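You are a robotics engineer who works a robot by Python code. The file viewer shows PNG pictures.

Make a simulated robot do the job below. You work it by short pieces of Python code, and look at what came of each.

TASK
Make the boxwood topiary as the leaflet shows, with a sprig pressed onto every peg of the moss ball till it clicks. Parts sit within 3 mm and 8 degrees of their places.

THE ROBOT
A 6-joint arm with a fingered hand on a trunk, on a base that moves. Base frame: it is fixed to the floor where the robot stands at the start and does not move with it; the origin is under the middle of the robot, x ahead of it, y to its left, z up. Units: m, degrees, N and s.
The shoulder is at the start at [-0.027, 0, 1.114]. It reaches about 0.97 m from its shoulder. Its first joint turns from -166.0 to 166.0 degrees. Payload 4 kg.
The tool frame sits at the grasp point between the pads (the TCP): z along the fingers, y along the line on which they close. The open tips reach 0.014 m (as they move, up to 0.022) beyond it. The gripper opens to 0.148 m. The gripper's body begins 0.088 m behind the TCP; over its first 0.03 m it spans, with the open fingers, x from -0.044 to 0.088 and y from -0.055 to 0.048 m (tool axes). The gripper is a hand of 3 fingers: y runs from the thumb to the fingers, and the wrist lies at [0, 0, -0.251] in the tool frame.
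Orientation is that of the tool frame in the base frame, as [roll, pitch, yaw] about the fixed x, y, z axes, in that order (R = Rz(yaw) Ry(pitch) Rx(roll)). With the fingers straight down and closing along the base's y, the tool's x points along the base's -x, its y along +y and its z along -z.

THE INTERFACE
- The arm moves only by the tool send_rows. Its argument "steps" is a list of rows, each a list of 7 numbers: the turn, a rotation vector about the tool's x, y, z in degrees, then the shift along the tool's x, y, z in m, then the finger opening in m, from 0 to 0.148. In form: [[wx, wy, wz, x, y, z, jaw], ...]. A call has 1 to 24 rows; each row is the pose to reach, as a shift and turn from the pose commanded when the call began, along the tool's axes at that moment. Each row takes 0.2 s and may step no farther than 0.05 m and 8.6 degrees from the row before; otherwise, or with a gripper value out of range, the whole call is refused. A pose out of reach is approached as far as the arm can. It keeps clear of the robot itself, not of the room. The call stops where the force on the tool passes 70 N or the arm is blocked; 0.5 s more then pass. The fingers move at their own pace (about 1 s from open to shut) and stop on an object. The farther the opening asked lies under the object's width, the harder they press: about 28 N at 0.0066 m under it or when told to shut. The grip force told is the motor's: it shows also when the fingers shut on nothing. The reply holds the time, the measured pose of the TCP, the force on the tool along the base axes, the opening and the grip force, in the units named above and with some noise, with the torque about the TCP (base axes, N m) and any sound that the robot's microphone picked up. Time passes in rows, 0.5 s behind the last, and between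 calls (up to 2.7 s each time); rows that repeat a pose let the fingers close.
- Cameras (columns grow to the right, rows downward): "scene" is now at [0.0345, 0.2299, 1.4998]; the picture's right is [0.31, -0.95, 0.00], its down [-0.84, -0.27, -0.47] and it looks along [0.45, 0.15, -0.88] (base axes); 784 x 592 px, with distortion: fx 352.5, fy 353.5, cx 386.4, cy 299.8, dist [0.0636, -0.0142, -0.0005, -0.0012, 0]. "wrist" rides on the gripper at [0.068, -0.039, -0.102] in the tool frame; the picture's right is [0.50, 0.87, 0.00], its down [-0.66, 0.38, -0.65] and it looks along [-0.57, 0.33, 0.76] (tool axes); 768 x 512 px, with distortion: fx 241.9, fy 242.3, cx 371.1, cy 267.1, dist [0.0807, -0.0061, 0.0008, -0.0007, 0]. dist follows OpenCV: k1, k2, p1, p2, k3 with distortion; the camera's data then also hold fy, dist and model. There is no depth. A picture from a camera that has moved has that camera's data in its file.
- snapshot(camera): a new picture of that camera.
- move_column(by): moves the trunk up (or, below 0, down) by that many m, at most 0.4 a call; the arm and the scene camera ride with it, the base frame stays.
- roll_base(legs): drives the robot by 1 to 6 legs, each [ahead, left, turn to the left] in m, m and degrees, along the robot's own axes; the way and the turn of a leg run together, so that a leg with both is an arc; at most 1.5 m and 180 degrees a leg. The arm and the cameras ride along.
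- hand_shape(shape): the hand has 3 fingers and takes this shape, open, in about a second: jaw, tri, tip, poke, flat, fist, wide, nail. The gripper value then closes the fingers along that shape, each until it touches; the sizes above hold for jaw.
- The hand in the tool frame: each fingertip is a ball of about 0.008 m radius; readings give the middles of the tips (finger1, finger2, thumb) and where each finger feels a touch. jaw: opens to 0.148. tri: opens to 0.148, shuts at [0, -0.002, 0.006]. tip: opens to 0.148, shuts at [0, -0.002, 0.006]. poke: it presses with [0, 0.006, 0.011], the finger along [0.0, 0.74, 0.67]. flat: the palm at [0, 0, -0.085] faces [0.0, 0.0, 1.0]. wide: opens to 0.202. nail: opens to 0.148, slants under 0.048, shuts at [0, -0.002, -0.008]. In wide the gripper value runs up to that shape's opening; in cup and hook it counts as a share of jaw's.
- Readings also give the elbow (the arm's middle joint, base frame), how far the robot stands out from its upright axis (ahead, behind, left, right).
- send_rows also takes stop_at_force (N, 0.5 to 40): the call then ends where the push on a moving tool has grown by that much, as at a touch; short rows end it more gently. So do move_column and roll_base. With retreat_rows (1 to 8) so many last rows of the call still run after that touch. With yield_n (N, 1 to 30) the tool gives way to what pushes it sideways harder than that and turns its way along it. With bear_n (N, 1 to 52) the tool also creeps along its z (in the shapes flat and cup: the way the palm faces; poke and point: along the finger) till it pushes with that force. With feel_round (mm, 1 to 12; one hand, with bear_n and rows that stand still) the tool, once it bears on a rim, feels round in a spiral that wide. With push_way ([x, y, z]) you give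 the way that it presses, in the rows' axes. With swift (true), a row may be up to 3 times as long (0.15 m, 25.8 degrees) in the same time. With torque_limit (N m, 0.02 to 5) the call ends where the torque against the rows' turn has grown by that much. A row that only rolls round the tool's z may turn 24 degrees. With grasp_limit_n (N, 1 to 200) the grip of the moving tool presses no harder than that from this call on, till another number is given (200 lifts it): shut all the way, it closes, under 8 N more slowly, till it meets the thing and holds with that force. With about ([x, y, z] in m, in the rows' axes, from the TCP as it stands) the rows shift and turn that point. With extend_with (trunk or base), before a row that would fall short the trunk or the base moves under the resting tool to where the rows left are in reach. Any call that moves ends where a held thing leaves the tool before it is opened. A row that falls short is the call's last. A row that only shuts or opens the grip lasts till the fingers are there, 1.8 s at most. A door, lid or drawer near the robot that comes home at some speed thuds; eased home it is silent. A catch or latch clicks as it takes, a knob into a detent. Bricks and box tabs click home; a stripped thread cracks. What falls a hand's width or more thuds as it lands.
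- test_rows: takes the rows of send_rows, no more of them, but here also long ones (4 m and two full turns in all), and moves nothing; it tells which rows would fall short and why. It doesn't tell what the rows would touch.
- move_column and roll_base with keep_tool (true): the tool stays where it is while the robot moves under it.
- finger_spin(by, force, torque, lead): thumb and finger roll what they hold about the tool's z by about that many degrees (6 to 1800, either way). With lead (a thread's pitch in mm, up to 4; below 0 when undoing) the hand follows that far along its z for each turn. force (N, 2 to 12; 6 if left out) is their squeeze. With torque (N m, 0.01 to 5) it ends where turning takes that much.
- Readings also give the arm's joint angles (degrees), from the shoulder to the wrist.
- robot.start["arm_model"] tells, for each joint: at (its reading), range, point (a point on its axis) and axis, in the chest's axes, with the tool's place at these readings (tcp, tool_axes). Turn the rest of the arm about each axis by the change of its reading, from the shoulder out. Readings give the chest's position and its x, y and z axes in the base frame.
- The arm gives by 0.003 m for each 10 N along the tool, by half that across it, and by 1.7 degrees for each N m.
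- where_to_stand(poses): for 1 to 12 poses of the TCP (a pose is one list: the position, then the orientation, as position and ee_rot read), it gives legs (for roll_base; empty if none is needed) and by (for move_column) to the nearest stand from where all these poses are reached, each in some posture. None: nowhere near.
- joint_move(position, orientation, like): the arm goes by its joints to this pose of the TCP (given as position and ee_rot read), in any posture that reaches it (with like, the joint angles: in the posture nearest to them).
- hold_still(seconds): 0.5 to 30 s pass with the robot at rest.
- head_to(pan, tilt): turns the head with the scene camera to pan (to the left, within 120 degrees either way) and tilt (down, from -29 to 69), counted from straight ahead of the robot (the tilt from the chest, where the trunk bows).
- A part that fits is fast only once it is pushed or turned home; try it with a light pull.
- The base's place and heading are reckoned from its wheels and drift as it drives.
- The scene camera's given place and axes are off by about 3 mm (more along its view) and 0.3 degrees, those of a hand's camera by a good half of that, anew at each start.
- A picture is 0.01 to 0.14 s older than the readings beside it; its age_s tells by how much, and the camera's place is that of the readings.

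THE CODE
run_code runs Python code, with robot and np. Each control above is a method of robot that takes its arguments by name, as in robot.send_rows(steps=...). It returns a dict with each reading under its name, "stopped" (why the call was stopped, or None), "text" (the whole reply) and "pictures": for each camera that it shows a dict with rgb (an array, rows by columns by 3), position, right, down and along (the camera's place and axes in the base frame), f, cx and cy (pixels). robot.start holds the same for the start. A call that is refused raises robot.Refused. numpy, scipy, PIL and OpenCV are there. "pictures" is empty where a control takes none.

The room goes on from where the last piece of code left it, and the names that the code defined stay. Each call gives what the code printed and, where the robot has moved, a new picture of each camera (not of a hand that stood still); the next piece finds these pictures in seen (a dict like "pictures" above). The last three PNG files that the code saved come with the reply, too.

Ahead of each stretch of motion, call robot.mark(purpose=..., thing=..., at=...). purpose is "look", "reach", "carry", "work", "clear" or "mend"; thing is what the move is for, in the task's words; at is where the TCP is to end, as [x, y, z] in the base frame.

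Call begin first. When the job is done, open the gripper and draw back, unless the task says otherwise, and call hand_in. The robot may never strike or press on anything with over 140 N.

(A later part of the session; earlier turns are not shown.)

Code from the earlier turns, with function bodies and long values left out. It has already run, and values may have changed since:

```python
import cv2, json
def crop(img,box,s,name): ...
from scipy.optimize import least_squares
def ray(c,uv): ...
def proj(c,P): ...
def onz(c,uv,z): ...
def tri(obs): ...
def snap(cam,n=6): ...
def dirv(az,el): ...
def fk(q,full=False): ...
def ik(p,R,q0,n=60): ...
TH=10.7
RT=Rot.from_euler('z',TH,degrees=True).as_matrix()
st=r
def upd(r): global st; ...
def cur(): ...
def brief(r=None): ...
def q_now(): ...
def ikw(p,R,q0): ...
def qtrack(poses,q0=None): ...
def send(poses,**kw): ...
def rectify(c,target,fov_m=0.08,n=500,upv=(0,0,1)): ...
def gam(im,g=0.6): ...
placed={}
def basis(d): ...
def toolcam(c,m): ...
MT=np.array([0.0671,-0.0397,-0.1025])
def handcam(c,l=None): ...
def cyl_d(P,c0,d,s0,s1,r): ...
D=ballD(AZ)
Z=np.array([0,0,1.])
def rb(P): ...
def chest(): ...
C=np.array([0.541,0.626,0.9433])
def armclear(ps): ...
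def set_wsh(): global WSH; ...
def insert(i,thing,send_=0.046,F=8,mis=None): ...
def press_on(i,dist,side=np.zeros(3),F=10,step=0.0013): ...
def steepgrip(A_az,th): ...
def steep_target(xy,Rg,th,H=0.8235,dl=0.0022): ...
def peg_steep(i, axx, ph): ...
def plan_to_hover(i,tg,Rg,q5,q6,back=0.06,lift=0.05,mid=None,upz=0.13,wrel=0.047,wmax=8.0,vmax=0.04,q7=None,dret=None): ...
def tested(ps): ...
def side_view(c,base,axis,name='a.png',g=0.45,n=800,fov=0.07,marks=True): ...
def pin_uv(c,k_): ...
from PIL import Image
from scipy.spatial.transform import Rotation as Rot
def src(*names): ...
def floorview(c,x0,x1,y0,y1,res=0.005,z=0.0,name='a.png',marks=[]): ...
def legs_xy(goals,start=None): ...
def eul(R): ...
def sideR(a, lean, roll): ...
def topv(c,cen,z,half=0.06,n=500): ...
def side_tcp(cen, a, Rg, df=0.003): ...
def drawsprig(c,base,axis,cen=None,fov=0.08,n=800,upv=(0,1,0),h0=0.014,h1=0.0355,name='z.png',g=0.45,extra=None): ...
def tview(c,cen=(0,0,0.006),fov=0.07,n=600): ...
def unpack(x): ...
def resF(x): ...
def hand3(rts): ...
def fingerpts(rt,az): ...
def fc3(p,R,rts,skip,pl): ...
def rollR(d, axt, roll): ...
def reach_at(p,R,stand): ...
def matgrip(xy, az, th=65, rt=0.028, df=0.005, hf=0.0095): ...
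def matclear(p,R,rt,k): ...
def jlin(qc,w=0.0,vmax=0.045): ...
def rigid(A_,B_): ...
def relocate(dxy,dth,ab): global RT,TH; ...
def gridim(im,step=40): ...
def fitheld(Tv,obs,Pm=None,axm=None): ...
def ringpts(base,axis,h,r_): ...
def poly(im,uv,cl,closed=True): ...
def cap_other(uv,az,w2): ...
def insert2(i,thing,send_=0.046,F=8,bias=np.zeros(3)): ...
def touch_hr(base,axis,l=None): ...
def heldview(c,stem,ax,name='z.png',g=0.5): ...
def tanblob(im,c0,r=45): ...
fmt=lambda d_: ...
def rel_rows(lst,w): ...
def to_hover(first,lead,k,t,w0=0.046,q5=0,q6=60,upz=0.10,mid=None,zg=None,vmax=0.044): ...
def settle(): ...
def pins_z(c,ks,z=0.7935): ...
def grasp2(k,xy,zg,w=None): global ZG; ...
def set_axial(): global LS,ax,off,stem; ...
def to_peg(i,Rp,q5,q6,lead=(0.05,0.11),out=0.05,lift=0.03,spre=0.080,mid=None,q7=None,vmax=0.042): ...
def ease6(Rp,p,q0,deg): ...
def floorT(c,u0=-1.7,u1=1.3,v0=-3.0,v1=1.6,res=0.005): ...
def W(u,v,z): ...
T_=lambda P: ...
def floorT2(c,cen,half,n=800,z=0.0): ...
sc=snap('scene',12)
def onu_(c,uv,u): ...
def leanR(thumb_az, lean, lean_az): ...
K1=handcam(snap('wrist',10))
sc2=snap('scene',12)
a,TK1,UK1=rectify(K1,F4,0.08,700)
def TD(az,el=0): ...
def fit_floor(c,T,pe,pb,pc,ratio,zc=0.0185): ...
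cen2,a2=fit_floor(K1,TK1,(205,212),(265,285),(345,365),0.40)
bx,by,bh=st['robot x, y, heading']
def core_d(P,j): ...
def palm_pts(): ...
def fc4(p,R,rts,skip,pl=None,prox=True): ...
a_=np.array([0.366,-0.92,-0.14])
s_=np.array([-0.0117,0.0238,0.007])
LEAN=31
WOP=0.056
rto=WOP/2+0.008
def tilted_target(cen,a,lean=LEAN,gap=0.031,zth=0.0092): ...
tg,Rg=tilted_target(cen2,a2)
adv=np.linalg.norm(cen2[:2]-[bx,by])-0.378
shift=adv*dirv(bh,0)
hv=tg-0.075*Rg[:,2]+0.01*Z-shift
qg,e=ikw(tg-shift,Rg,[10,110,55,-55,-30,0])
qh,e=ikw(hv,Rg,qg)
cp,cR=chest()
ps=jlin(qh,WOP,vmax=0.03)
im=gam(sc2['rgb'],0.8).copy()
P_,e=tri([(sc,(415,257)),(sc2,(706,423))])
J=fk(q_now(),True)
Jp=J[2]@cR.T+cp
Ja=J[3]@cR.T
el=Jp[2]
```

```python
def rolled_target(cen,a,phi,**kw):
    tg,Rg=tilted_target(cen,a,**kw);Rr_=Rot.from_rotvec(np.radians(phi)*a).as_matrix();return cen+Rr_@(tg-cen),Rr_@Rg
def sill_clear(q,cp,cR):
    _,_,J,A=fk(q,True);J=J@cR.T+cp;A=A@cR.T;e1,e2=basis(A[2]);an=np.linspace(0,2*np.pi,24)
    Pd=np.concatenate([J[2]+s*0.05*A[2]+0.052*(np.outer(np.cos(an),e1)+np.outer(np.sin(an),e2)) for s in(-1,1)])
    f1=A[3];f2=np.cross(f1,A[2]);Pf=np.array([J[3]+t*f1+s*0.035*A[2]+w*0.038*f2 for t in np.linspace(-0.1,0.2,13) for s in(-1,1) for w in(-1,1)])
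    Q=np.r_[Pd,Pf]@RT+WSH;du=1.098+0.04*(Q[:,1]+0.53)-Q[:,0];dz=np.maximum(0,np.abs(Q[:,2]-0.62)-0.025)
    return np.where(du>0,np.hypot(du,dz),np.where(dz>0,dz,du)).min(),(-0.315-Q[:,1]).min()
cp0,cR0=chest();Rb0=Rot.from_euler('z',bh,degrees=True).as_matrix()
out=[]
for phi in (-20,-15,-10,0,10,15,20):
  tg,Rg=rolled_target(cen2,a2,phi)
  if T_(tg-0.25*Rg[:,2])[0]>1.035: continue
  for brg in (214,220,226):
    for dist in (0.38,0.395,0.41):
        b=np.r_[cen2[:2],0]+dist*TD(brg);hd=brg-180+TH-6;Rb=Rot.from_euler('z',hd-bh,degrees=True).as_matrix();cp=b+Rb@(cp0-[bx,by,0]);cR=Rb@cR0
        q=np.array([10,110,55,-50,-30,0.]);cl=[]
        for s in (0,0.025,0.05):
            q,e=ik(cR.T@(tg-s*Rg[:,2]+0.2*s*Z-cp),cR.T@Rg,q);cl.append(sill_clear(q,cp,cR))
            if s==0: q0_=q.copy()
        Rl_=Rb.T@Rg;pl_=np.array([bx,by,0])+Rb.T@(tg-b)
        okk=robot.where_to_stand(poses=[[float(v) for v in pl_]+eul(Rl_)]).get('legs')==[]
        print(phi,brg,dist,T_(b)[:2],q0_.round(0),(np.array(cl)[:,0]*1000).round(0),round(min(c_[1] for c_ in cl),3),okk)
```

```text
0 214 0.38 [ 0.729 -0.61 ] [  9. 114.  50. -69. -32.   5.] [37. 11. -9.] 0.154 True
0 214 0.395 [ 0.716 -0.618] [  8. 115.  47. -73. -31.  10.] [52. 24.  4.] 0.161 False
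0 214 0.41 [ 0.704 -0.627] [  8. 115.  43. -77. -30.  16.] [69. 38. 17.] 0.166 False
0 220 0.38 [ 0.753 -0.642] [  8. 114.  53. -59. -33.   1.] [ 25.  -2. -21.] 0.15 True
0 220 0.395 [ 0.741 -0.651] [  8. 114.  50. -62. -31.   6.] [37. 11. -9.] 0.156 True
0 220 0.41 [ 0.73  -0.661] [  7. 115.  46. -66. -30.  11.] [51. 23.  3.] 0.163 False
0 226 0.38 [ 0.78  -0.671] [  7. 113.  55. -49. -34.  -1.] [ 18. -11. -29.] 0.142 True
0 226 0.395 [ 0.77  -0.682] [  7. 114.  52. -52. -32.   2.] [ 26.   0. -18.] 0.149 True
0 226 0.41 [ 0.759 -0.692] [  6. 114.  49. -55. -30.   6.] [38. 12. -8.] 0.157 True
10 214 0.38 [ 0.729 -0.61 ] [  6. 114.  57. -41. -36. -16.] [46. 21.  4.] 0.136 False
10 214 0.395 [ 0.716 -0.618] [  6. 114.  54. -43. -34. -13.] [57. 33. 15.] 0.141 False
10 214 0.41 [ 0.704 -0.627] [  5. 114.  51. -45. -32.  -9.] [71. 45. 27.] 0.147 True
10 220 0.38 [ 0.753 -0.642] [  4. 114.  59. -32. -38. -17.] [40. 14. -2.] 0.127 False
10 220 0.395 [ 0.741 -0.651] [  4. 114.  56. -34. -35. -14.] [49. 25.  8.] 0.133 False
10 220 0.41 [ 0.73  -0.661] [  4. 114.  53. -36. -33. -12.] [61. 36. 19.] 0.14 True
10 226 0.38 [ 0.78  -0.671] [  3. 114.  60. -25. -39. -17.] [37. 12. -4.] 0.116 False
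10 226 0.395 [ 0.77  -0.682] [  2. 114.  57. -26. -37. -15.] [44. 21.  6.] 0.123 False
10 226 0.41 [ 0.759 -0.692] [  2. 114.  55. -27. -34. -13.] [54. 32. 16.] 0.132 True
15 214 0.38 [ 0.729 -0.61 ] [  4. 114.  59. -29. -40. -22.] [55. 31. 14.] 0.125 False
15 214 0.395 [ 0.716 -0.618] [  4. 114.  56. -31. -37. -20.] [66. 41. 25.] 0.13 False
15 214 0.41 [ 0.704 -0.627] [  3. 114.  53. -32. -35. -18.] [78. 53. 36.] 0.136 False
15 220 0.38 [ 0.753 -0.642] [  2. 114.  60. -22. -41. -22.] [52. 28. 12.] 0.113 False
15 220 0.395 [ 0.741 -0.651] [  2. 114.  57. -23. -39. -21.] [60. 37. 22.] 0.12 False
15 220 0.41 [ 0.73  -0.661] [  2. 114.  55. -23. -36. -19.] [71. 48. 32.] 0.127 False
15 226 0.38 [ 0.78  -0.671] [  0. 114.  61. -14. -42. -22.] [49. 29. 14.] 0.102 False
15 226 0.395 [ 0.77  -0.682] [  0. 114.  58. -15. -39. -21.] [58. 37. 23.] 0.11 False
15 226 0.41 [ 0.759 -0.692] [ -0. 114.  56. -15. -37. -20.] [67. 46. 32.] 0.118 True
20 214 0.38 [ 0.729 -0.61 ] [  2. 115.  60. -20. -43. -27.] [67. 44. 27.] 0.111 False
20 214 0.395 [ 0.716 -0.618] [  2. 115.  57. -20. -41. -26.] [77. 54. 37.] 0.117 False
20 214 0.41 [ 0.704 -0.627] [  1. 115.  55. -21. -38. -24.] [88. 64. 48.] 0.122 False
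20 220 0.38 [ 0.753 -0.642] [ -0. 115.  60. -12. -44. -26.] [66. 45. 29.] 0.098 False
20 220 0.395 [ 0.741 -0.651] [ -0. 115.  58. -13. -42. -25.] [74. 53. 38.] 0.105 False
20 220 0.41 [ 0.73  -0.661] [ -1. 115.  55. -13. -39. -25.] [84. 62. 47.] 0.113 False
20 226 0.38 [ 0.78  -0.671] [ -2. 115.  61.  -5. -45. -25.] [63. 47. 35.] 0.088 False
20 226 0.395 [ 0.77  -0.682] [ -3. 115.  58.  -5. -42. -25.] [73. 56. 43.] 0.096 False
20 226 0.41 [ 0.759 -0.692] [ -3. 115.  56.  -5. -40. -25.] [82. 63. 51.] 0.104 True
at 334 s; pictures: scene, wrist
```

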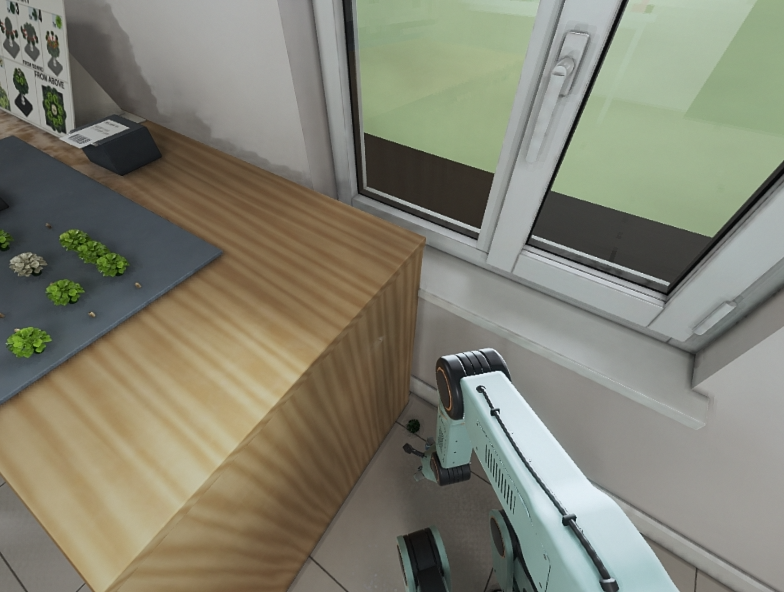

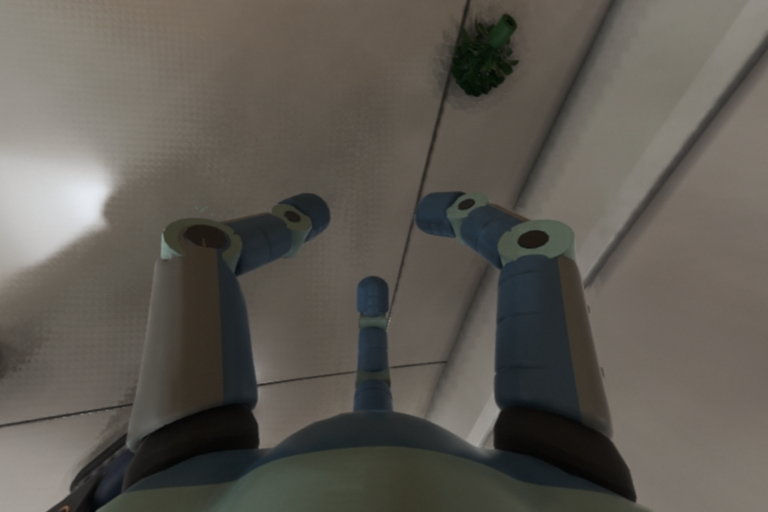

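```python
for phi in (10,14):
  tg,Rg=rolled_target(cen2,a2,phi)
  for brg,dh in ((218,-6),(218,4),(222,0)):
    row=[]
    for dist in (0.40,0.41,0.42,0.43,0.44,0.45):
        b=np.r_[cen2[:2],0]+dist*TD(brg);hd=brg-180+TH+dh;Rb=Rot.from_euler('z',hd-bh,degrees=True).as_matrix();cp=b+Rb@(cp0-[bx,by,0]);cR=Rb@cR0
        q,e=ik(cR.T@(tg-0.05*Rg[:,2]+0.01*Z-cp),cR.T@Rg,[5,105,65,-35,-35,-10.]);cl=sill_clear(q,cp,cR)[0]
        Rl_=Rb.T@Rg;pl_=np.array([bx,by,0])+Rb.T@(tg-b)
        r_=robot.where_to_stand(poses=[[float(v) for v in pl_]+eul(Rl_)])
        row.append((dist,round(cl*1000),r_.get('legs')==[] and r_.get('by')==0))
    print(phi,brg,dh,row)
```

```text
10 218 -6 [(0.4, 14, False), (0.41, 21, True), (0.42, 29, True), (0.43, 37, False), (0.44, 44, False), (0.45, 53, False)]
10 218 4 [(0.4, 19, False), (0.41, 27, True), (0.42, 34, True), (0.43, 42, False), (0.44, 49, False), (0.45, 57, False)]
10 222 0 [(0.4, 15, False), (0.41, 22, True), (0.42, 29, True), (0.43, 36, True), (0.44, 43, False), (0.45, 51, False)]
14 218 -6 [(0.4, 23, False), (0.41, 30, False), (0.42, 37, True), (0.43, 45, True), (0.44, 53, False), (0.45, 60, False)]
14 218 4 [(0.4, 29, False), (0.41, 36, False), (0.42, 44, True), (0.43, 51, True), (0.44, 58, False), (0.45, 66, False)]
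14 222 0 [(0.4, 26, False), (0.41, 33, True), (0.42, 40, True), (0.43, 47, True), (0.44, 54, True), (0.45, 61, False)]
at 334 s; pictures: scene, wrist
```

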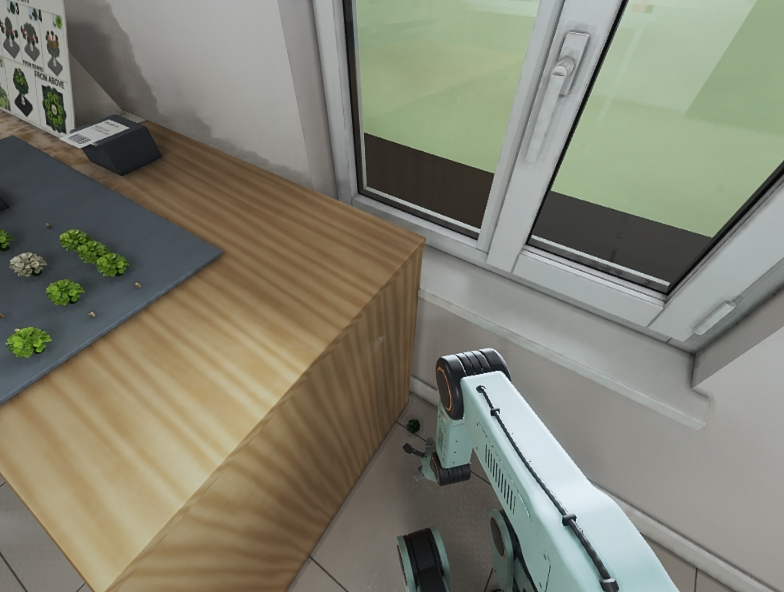

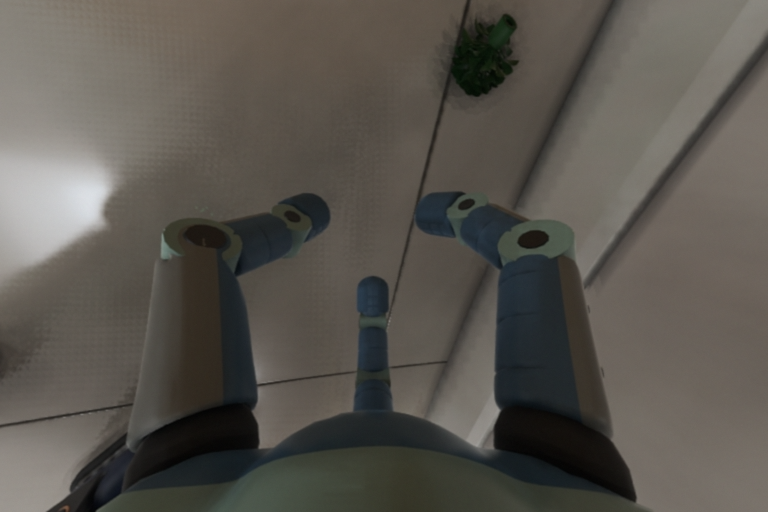

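```python
PHI=14
tg,Rg=rolled_target(cen2,a2,PHI)
adv=np.linalg.norm(cen2[:2]-[bx,by])-0.425;shift=adv*dirv(bh,0)
hv=tg-0.025*Rg[:,2]+0.032*Z-shift
qh,e=ikw(hv,Rg,[5,105,65,-30,-35,-15.]);print(adv,qh,sill_clear(qh,cp0+shift,cR0),[(hv+Rg@np.array(t))[2].round(3) for t in ([0,-rto,0.006],[0.866*rto,rto/2,0.006],[-0.866*rto,rto/2,0.006])])
ps=jlin(qh,WOP,vmax=0.03);print(len(ps))
if tested(ps+[(tg-shift,Rg,WOP)]):
    send(ps);brief()
    upd(robot.roll_base(legs=[[float(adv),0.0,0.0]],stop_at_force=8));print(st['text'])
    K2=handcam(snap('wrist',10));LK2=dict(st);print(settle())
    im,TK2,UK2=drawsprig(K2,cen2-0.0235*a2,a2,cen=cen2,upv=Z,h0=0.0135,h1=0.030,n=700)
```

```text
0.1103660895612934 [  4.566  103.8312  72.1613 -18.043  -42.7205 -20.3284] (np.float64(0.04330769162730941), np.float64(0.12239899554911676)) [np.float64(0.062), np.float64(0.085), np.float64(0.095)]
15
every row is in reach
t: 337.2 | position: [0.9958, -0.3627, 0.0856] | ee_rot: [148.3, 9.3, 170.5] | ft_force: [0.8, -0.3, -0.1] | torque: [-0.03, -0.01, -0.01] | gripper_width: 0.0553 | finger_force: 0.2 | fingertips: [[0.0306, 0.0186, 0.0062], [-0.0309, 0.0174, 0.0061], [-0.0008, -0.036, 0.0063]] | joint angles: [4.5, 103.9, 0.0, 71.9, -17.8, -42.5, -20.7] | joints allow a turn about the tool's z of: [190.0, -150.0] | stops so far: 1
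t: 339.9
position: [1.0667, -0.2815, 0.0846]
ee_rot: [148.2, 9.3, 170.1]
ft_force: [0.3, 0.3, -0.6]
torque: [0.01, -0.03, 0.0]
gripper_width: 0.0553
finger_force: 0.1
shape: jaw
fingertips: [[0.0306, 0.0186, 0.0062], [-0.0309, 0.0174, 0.0061], [-0.0008, -0.036, 0.0063]]
joint angles: [4.5, 103.9, 0.0, 71.9, -17.7, -42.5, -20.7]
elbow: [1.0221, -0.3871, 0.6436]
trunk travel left (down, up): [-0.002, 0.315]
robot x, y, heading: [0.8077, -0.5976, 49.6]
stands out: [0.457, 0.307, 0.348, 0.26]
chest position: [0.7795, -0.6256, 0.8588]
chest axes: [[0.6292, 0.7383, -0.243], [-0.7611, 0.6486, 0.0], [0.1576, 0.185, 0.97]]
head pan, tilt: [-11.9, 50.0]
stops so far: 1
[-0.1 -0.3  1.4]
at 340 s; pictures: scene, wrist, z.png
```

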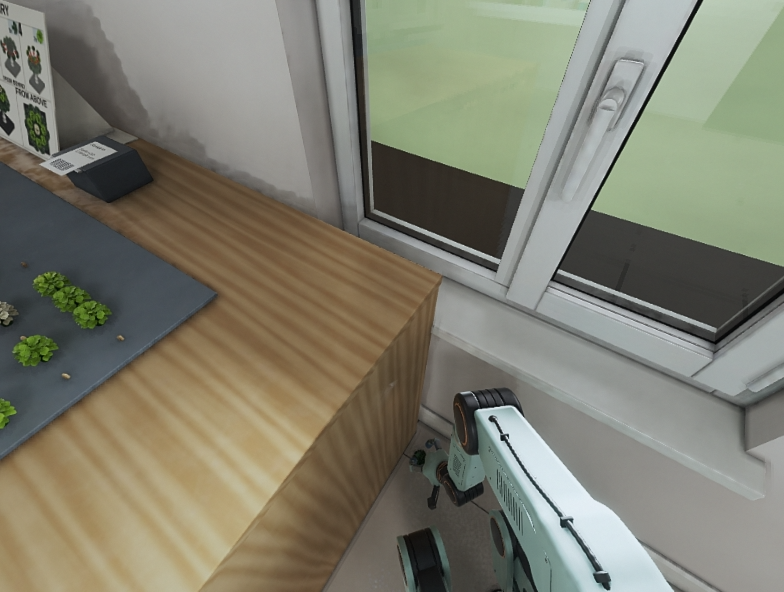

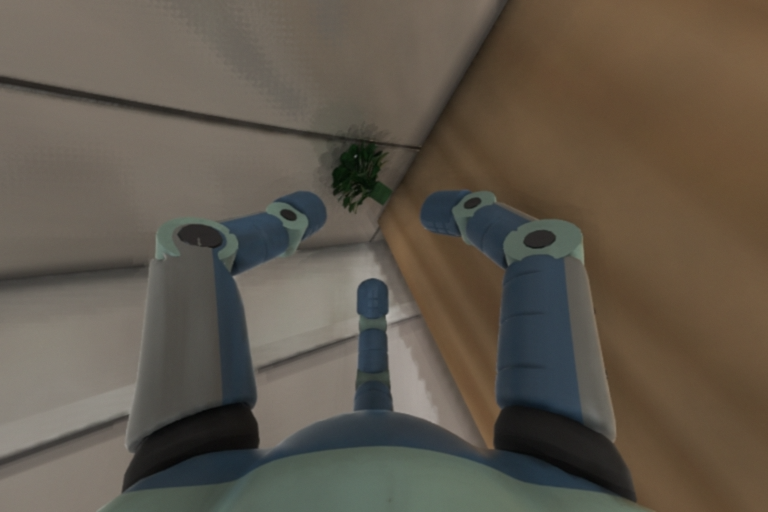

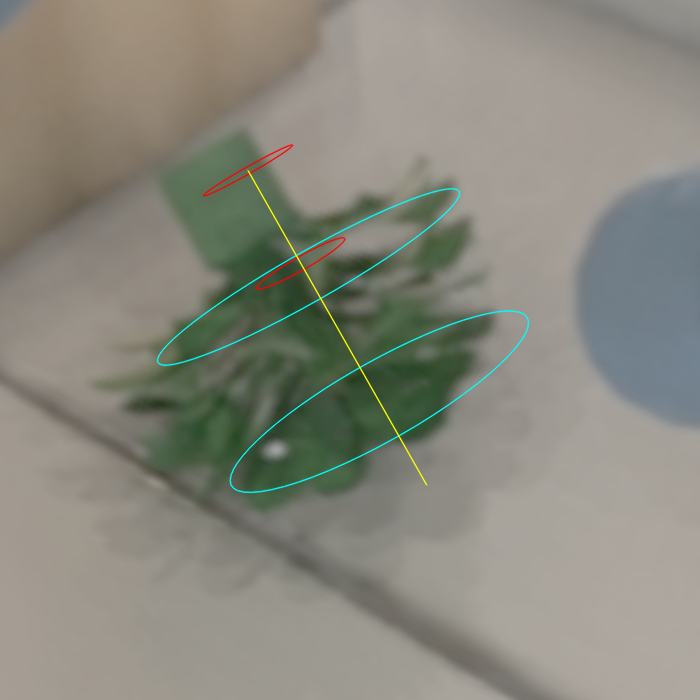

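```python
def tile_u(c,cen,half=0.05,n=500):
    im=floorT2(c,cen,half,n).astype(np.float32).mean(2);im=cv2.GaussianBlur(im,(0,0),1.5);pts=[]
    for x in list(range(10,110,10))+list(range(390,495,10)):
        col=im[:,x]-cv2.blur(im[:,x:x+1],(1,41)).ravel();y=np.argmin(col[250:480])+250
        if im[y,x]>20 and col[y]<-8: pts.append((x,y))
    pts=np.array(pts,float);A=np.polyfit(pts[:,0],pts[:,1],1);return -(np.polyval(A,n/2-.5)/(n-1)*2-1)*half,np.degrees(np.arctan(A[0])),len(pts),np.abs(np.polyval(A,pts[:,0])-pts[:,1]).max()
u1,u2=tile_u(K1,cen2),tile_u(K2,cen2);print(u1,u2)
du=u2[0]-u1[0]
def res_(x):
    a=-TD(x[3],x[4]);b=x[:3];sh=du*RT[:,0]+x[5]*RT[:,1]
    q1=TK1(np.array([b,b+0.012*a])-sh);q2=TK2(np.array([b,b+0.012*a]));v1=K1['position']+sh-b;v2=K2['position']-b
    return np.r_[(q1[0]-(205,212))/3,(q1[1]-(265,285))/5,(q2[0]-(201,154))/3,(q2[1]-(256,243))/5,(-a@v1/np.linalg.norm(v1)-0.4)/0.06,(-a@v2/np.linalg.norm(v2)-0.0)/0.08]
s_=least_squares(res_,np.r_[cen2-0.0235*a2,84,50,0],x_scale=[1e-3]*3+[1,1,1e-3]);print(s_.x,s_.fun.round(1))
a3=-TD(*s_.x[3:5]);cen3=s_.x[:3]+0.0235*a3;print(cen3,cen3-cen2)
drawsprig(K2,s_.x[:3],a3,cen=cen2,upv=Z,h0=0.0135,h1=0.030,n=700);
```

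```text
(np.float64(-0.014378974080229135), np.float64(3.003500721687708), 13, np.float64(1.6548041416260162)) (np.float64(-0.01586017405569413), np.float64(3.2372308845254754), 21, np.float64(2.1546292417260133))
[ 1.0721 -0.2458  0.039  84.7027 50.3788  0.0046] [-0.5 -0.4  0.9  0.3 -0.  -0.3 -0.1  0.8  0.1  0.7]
[ 1.0726 -0.2608  0.0209] [-0.0033  0.0036  0.0024]
at 340 s; pictures: z.png
```

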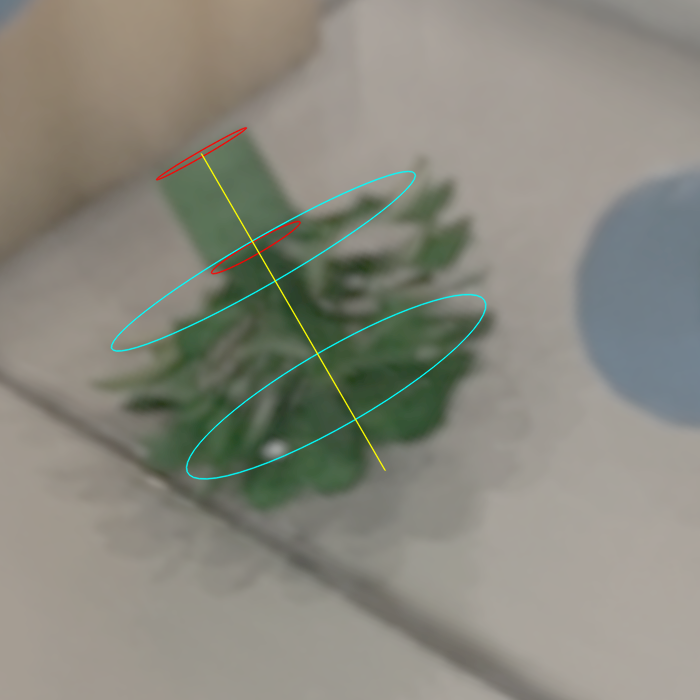

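```python
tg,Rg=rolled_target(cen3,a3,PHI,gap=0.029,zth=0.0095)
print(tg,[(tg+Rg@np.array(t))[2].round(4) for t in ([0,-rto,0.006],[0.866*rto,rto/2,0.006],[-0.866*rto,rto/2,0.006])])
p0,R0=cur();zt=Rg[:,2]
ps=[(tg-0.028*zt+0.02*Z,Rg,WOP),(tg-0.026*zt+0.008*Z,Rg,WOP),(tg-0.018*zt+0.002*Z,Rg,WOP),(tg-0.009*zt,Rg,WOP),(tg-0.003*zt,Rg,WOP),(tg,Rg,WOP),(tg,Rg,WOP)]
print([round(float(sill_clear(q[:6],*chest())[0]),3) for q in qtrack(ps)])
if tested(ps):
    send(ps,stop_at_force=4);brief();print(settle())
    K3=handcam(snap('wrist',10));LK3=dict(st)
    drawsprig(K3,cen3-0.0235*a3,a3,cen=cen3,upv=Z,h0=0.0135,h1=0.033,n=700);
```

```text
[ 1.0705 -0.2619  0.033 ] [np.float64(0.0092), np.float64(0.0326), np.float64(0.0422)]
[0.05, 0.057, 0.066, 0.074, 0.079, 0.081, 0.081]
every row is in reach
t: 342.8 | position: [1.0703, -0.2624, 0.0324] | ee_rot: [148.1, 8.8, 171.0] | ft_force: [0.5, -0.8, 0.6] | torque: [-0.02, 0.0, 0.02] | gripper_width: 0.0553 | finger_force: 0.1 | fingertips: [[0.0306, 0.0186, 0.0062], [-0.0309, 0.0174, 0.0061], [-0.0008, -0.036, 0.0063]] | joint angles: [3.4, 114.5, 0.0, 51.5, -22.2, -33.3, -14.9] | joints allow a turn about the tool's z of: [180.0, -150.0] | stops so far: 1
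[-0.4 -0.6  1.9]
at 343 s; pictures: scene, wrist, z.png
```

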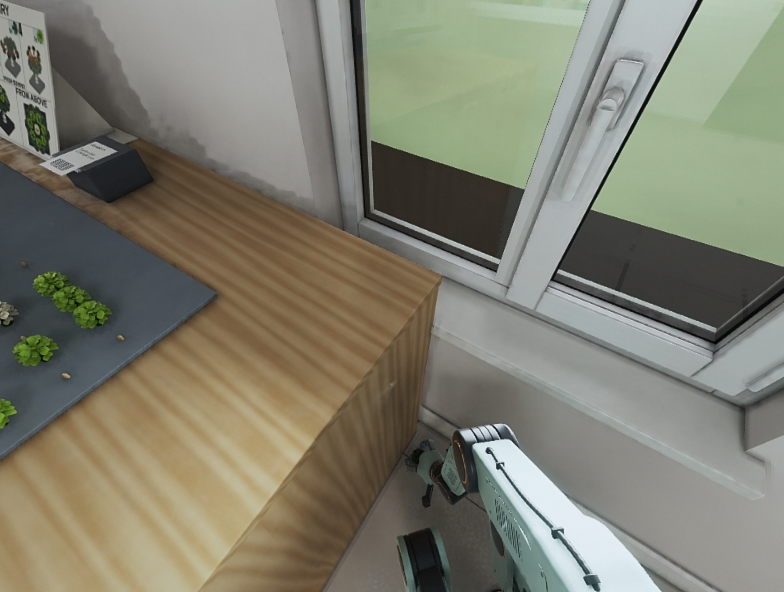

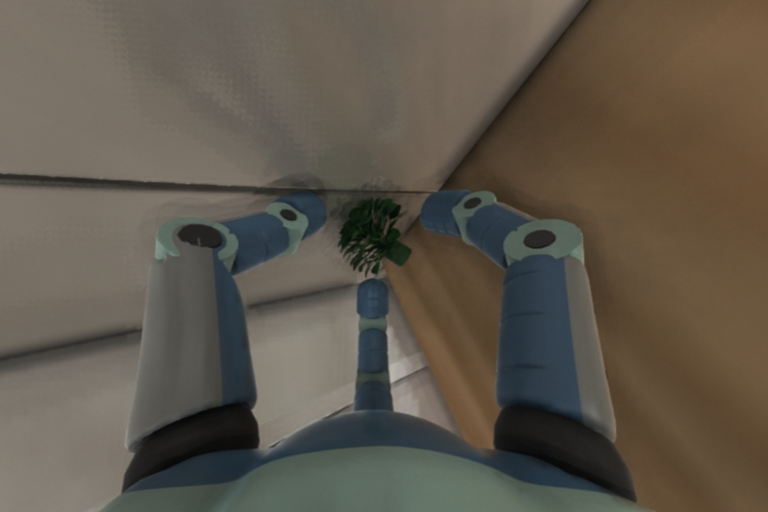

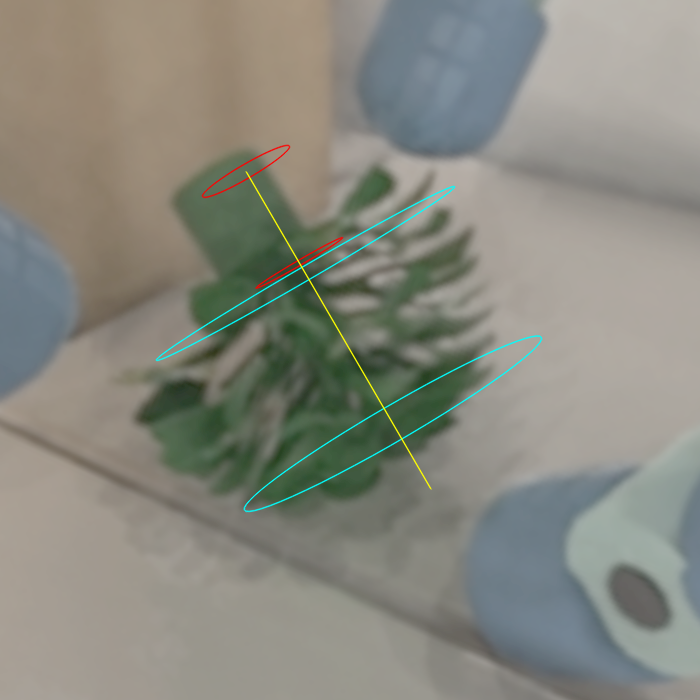

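```python
_,TK3,UK3=rectify(K3,cen3,0.08,700,upv=Z)
print(tile_u(K3,cen2),u2)
P_,e=tri([(K2,UK2(201,154)),(K3,UK3(215,176))]);print('stem end K2/K3',P_,e,'was',cen3-0.0235*a3)
a,Ta,Ua=rectify(K2,cen3,0.064,384);b,Tb,Ub=rectify(K3,cen3,0.064,384)
Image.fromarray(np.hstack([gam(floorT2(K2,cen3,0.14,640),0.6),gam(floorT2(K3,cen3,0.14,640),0.6)])).save('y.png')
p,Rr=cur();print('stem in tool',(Rr.T@(P_-p)*1000).round(1),'axis',(Rr.T@a3).round(3))
dr=np.ravel(ray(K3,UK3(215,176)))
for z in (0.035,0.037,0.039,0.041):
    Q=K3['position']+dr*(z-K3['position'][2])/dr[2];print(z,(Rr.T@(Q-p)*1000).round(1),'centre',(Rr.T@(Q+0.0235*a3-p)*1000).round(1))
```

```text
(np.float64(-0.013184387207594917), np.float64(-1.5574278221552584), 21, np.float64(60.654377880184256)) (np.float64(-0.01586017405569413), np.float64(3.2372308845254754), 21, np.float64(2.1546292417260133))
stem end K2/K3 [ 1.0724 -0.2428  0.0374] [array([ 2.3, -1. ]), array([-2.8,  1.1])] was [ 1.0721 -0.2458  0.039 ]
stem in tool [ 0.2 19.4  6.1] axis [-0.002 -0.944  0.331]
0.035 [-1.9 23.6 12. ] centre [-2.   1.5 19.7]
0.037 [ 0.7 21.2  7.6] centre [ 0.7 -1.  15.4]
0.039 [ 3.3 18.8  3.2] centre [ 3.3 -3.4 11. ]
0.041 [ 6.  16.4 -1.1] centre [ 5.9 -5.8  6.6]
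at 343 s; pictures: y.png
```

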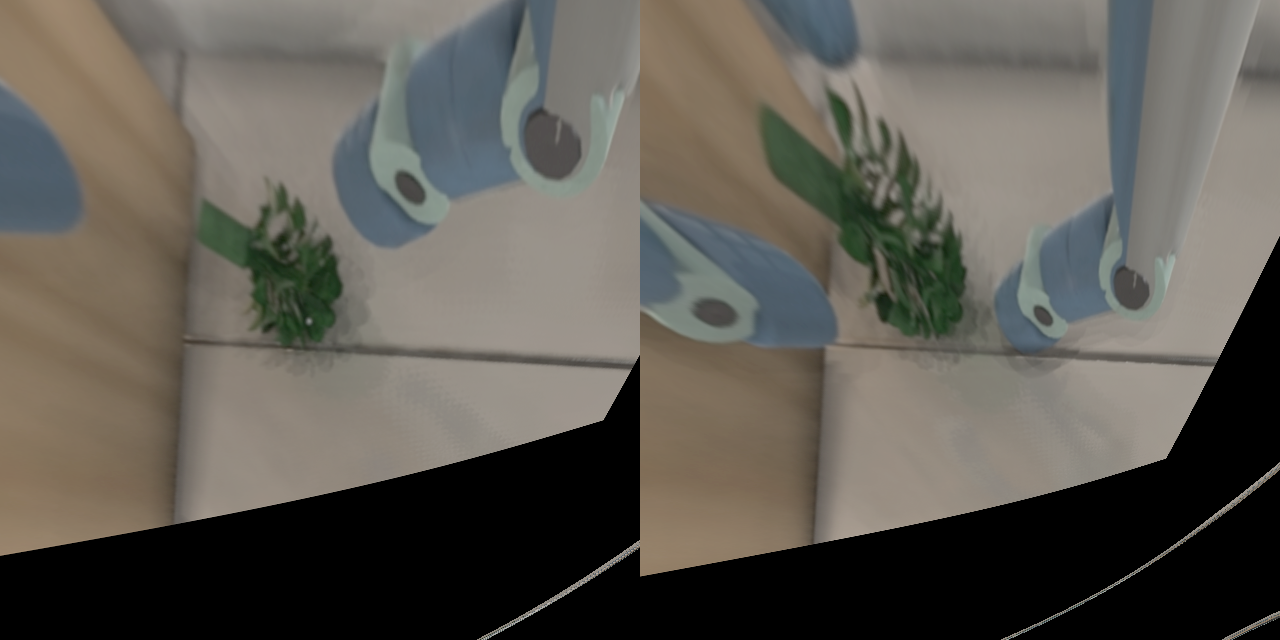

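```python
p0,R0=cur();mv=R0@np.array([0.0015,0.005,0.0])
ps=[(p0+0.5*mv,R0,WOP),(p0+mv,R0,0.0)]+[(p0+mv+0.001*Z,R0,0.0)]*6
send(ps,grasp_limit_n=3);brief()
K4=handcam(snap('wrist',10));LK4=dict(st)
stem=np.array([0.0,0.020,0.006]);ax=np.array([0,-0.96,0.28]);ax/=np.linalg.norm(ax)
imh,Th,Uh=heldview(K4,stem,ax,g=0.45)
```

```text
t: 345.2 | position: [1.0682, -0.2569, 0.0389] | ee_rot: [147.9, 9.0, 171.0] | ft_force: [0.9, 0.7, 1.7] | mean force: [-0.24, -0.32, 0.39] | torque: [0.05, -0.04, -0.01] | gripper_width: 0.0244 | finger_force: 2.6 | fingertips: [[0.0131, 0.0087, 0.0055], [-0.0164, 0.0099, 0.006], [-0.0004, -0.0207, 0.0061]] | touch: [[0.0097, 0.0042, 0.0089], [-0.0158, 0.0045, 0.0129], [-0.0019, -0.0168, 0.0082]] | joint angles: [2.9, 113.4, 0.0, 52.8, -21.3, -33.7, -15.4] | joints allow a turn about the tool's z of: [180.0, -150.0] | stops so far: 1
at 345 s; pictures: scene, wrist, z.png
```

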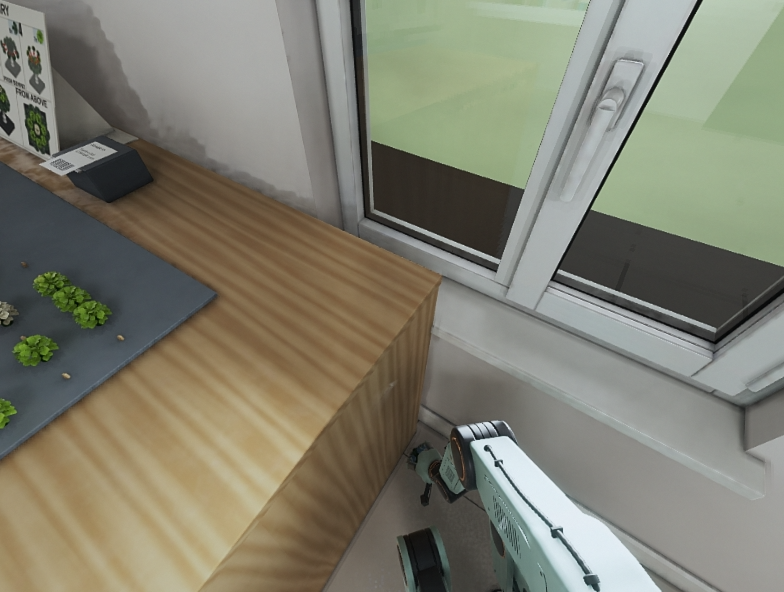

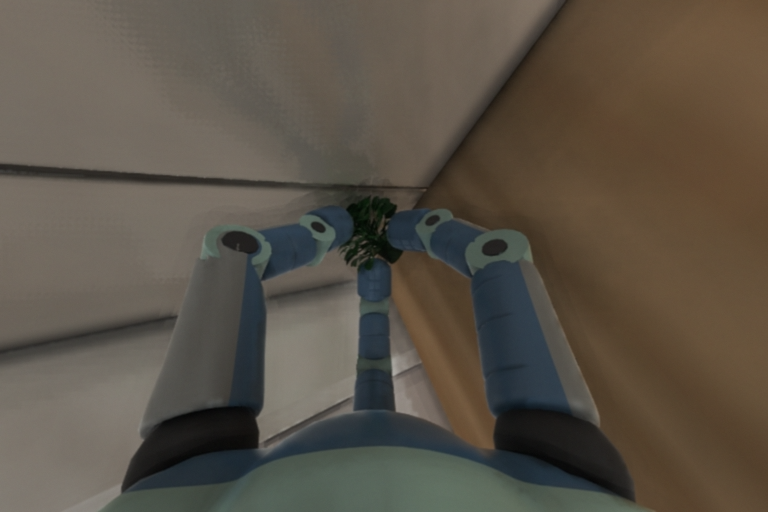

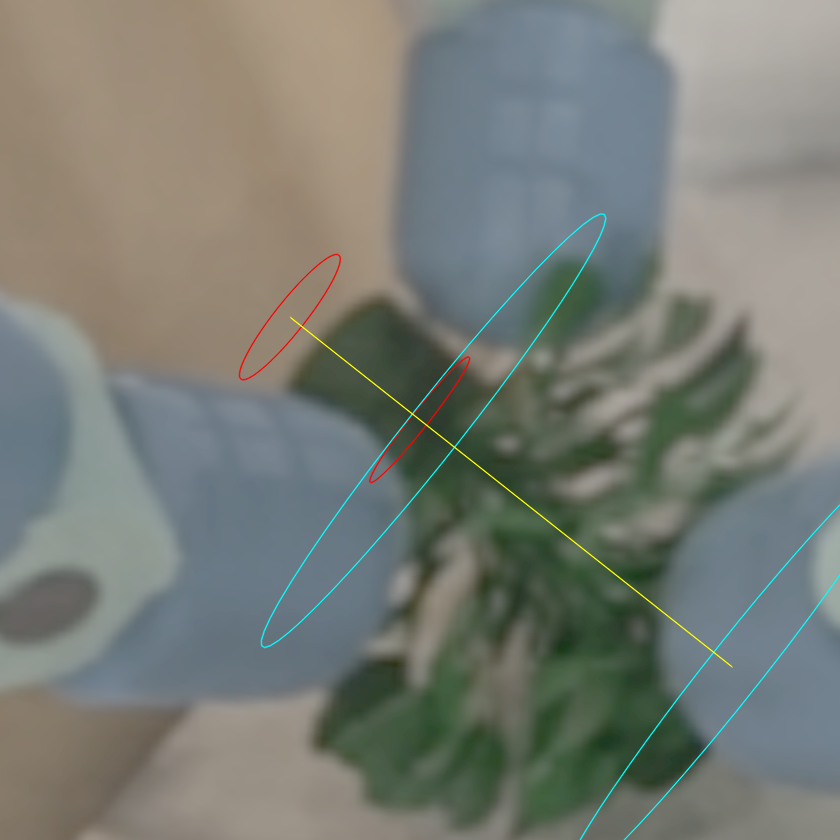

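```python
tW=toolcam(K4,MT);p,Rr=cur();dr=np.ravel(ray(tW,Uh(338,343)));print(settle())
for L_ in (0.136,0.139,0.142,0.145,0.148):
    s_=tW['position']+L_*dr;a_=np.array([0,-0.93,0.365]);print('stem',(s_*1000).round(1),'world z',(p+Rr@s_)[2].round(4));touch_hr(p+Rr@s_,Rr@a_)
a,Ta,Ua=rectify(K3,cen3,0.07,640,upv=Z);b,Tb,Ub=rectify(K4,cen3,0.07,640,upv=Z)
Image.fromarray(np.hstack([gridim(gam(a,0.45)),gridim(gam(b,0.45))])).save('z.png')
```

```text
[ 1.4 -1.3 -0.2]
stem [ 1.4 14.5  3.5] world z 0.0433
   touch h,r 11.5 8.4  tip h,r 6.1 11.7
   touch h,r 12.7 17.9  tip h,r 5.1 17.8
   touch h,r 30.8 7.8  tip h,r 33.6 10.6
stem [-0.  15.7  5.9] world z 0.0422
   touch h,r 11.8 9.8  tip h,r 6.3 13.5
   touch h,r 12.9 16.0  tip h,r 5.4 16.5
   touch h,r 31.0 9.9  tip h,r 33.9 13.1
stem [-1.5 16.9  8.2] world z 0.0411
   touch h,r 12.0 11.9  tip h,r 6.6 15.6
   touch h,r 13.2 14.3  tip h,r 5.7 15.6
   touch h,r 31.3 12.3  tip h,r 34.2 15.7
stem [-2.9 18.1 10.6] world z 0.04
   touch h,r 12.3 14.3  tip h,r 6.9 18.0
   touch h,r 13.5 13.2  tip h,r 5.9 15.3
   touch h,r 31.6 15.0  tip h,r 34.4 18.5
stem [-4.4 19.3 12.9] world z 0.0389
   touch h,r 12.5 16.8  tip h,r 7.1 20.5
   touch h,r 13.7 12.6  tip h,r 6.2 15.5
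   touch h,r 31.8 17.7  tip h,r 34.7 21.3
at 345 s; pictures: z.png
```

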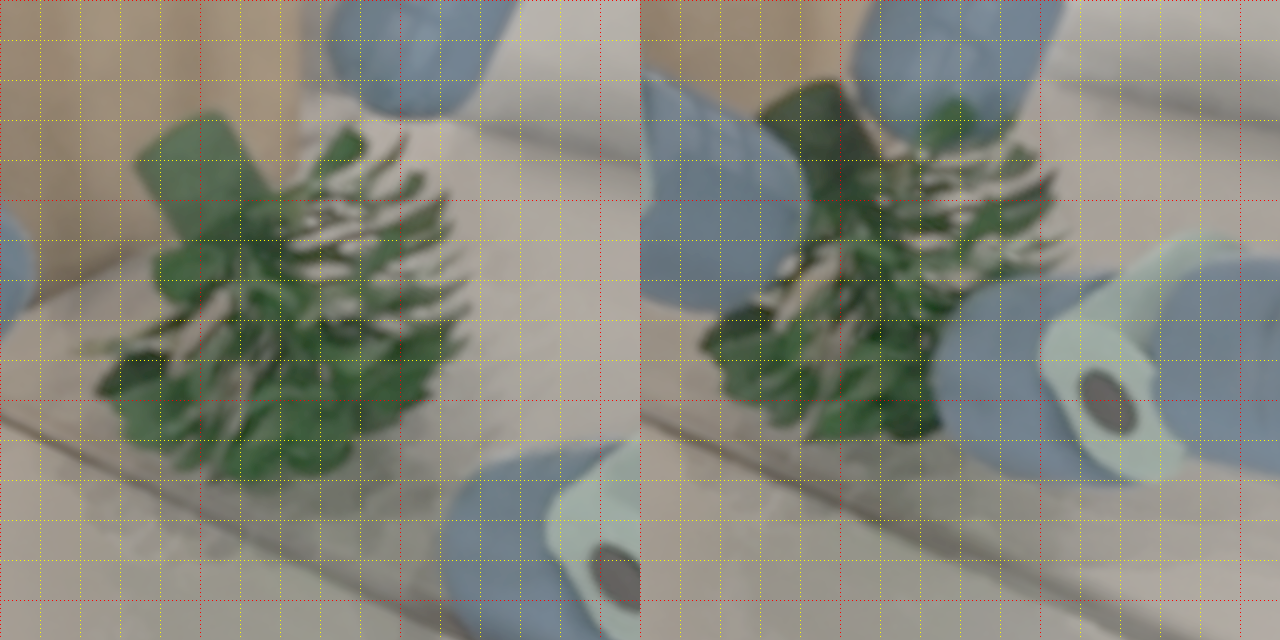

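```python
from PIL import Image
cw=snap('wrist');cs=snap('scene')
Image.fromarray(cw['rgb']).resize((1536,1024),Image.LANCZOS).save('w.png')
Image.fromarray(cs['rgb']).resize((1568,1184),Image.LANCZOS).save('s.png')
print(st['text'])
```

```text
t: 345.2
position: [1.0682, -0.2569, 0.0389]
ee_rot: [147.9, 9.0, 171.0]
ft_force: [0.9, 0.7, 1.7]
mean force: [-0.24, -0.32, 0.39]
torque: [0.05, -0.04, -0.01]
gripper_width: 0.0244
finger_force: 2.6
shape: jaw
fingertips: [[0.0131, 0.0087, 0.0055], [-0.0164, 0.0099, 0.006], [-0.0004, -0.0207, 0.0061]]
touch: [[0.0097, 0.0042, 0.0089], [-0.0158, 0.0045, 0.0129], [-0.0019, -0.0168, 0.0082]]
joint angles: [2.9, 113.4, 0.0, 52.8, -21.3, -33.7, -15.4]
elbow: [0.9879, -0.4087, 0.5929]
joints allow a turn about the tool's z of: [180.0, -150.0]
trunk travel left (down, up): [-0.002, 0.315]
robot x, y, heading: [0.8074, -0.5979, 49.6]
stands out: [0.465, 0.307, 0.348, 0.26]
chest position: [0.7777, -0.6272, 0.8581]
chest axes: [[0.6293, 0.7384, -0.2423], [-0.7611, 0.6487, 0.0], [0.1572, 0.1844, 0.9702]]
head pan, tilt: [-11.9, 50.0]
stops so far: 1
at 345 s; pictures: w.png, s.png
```

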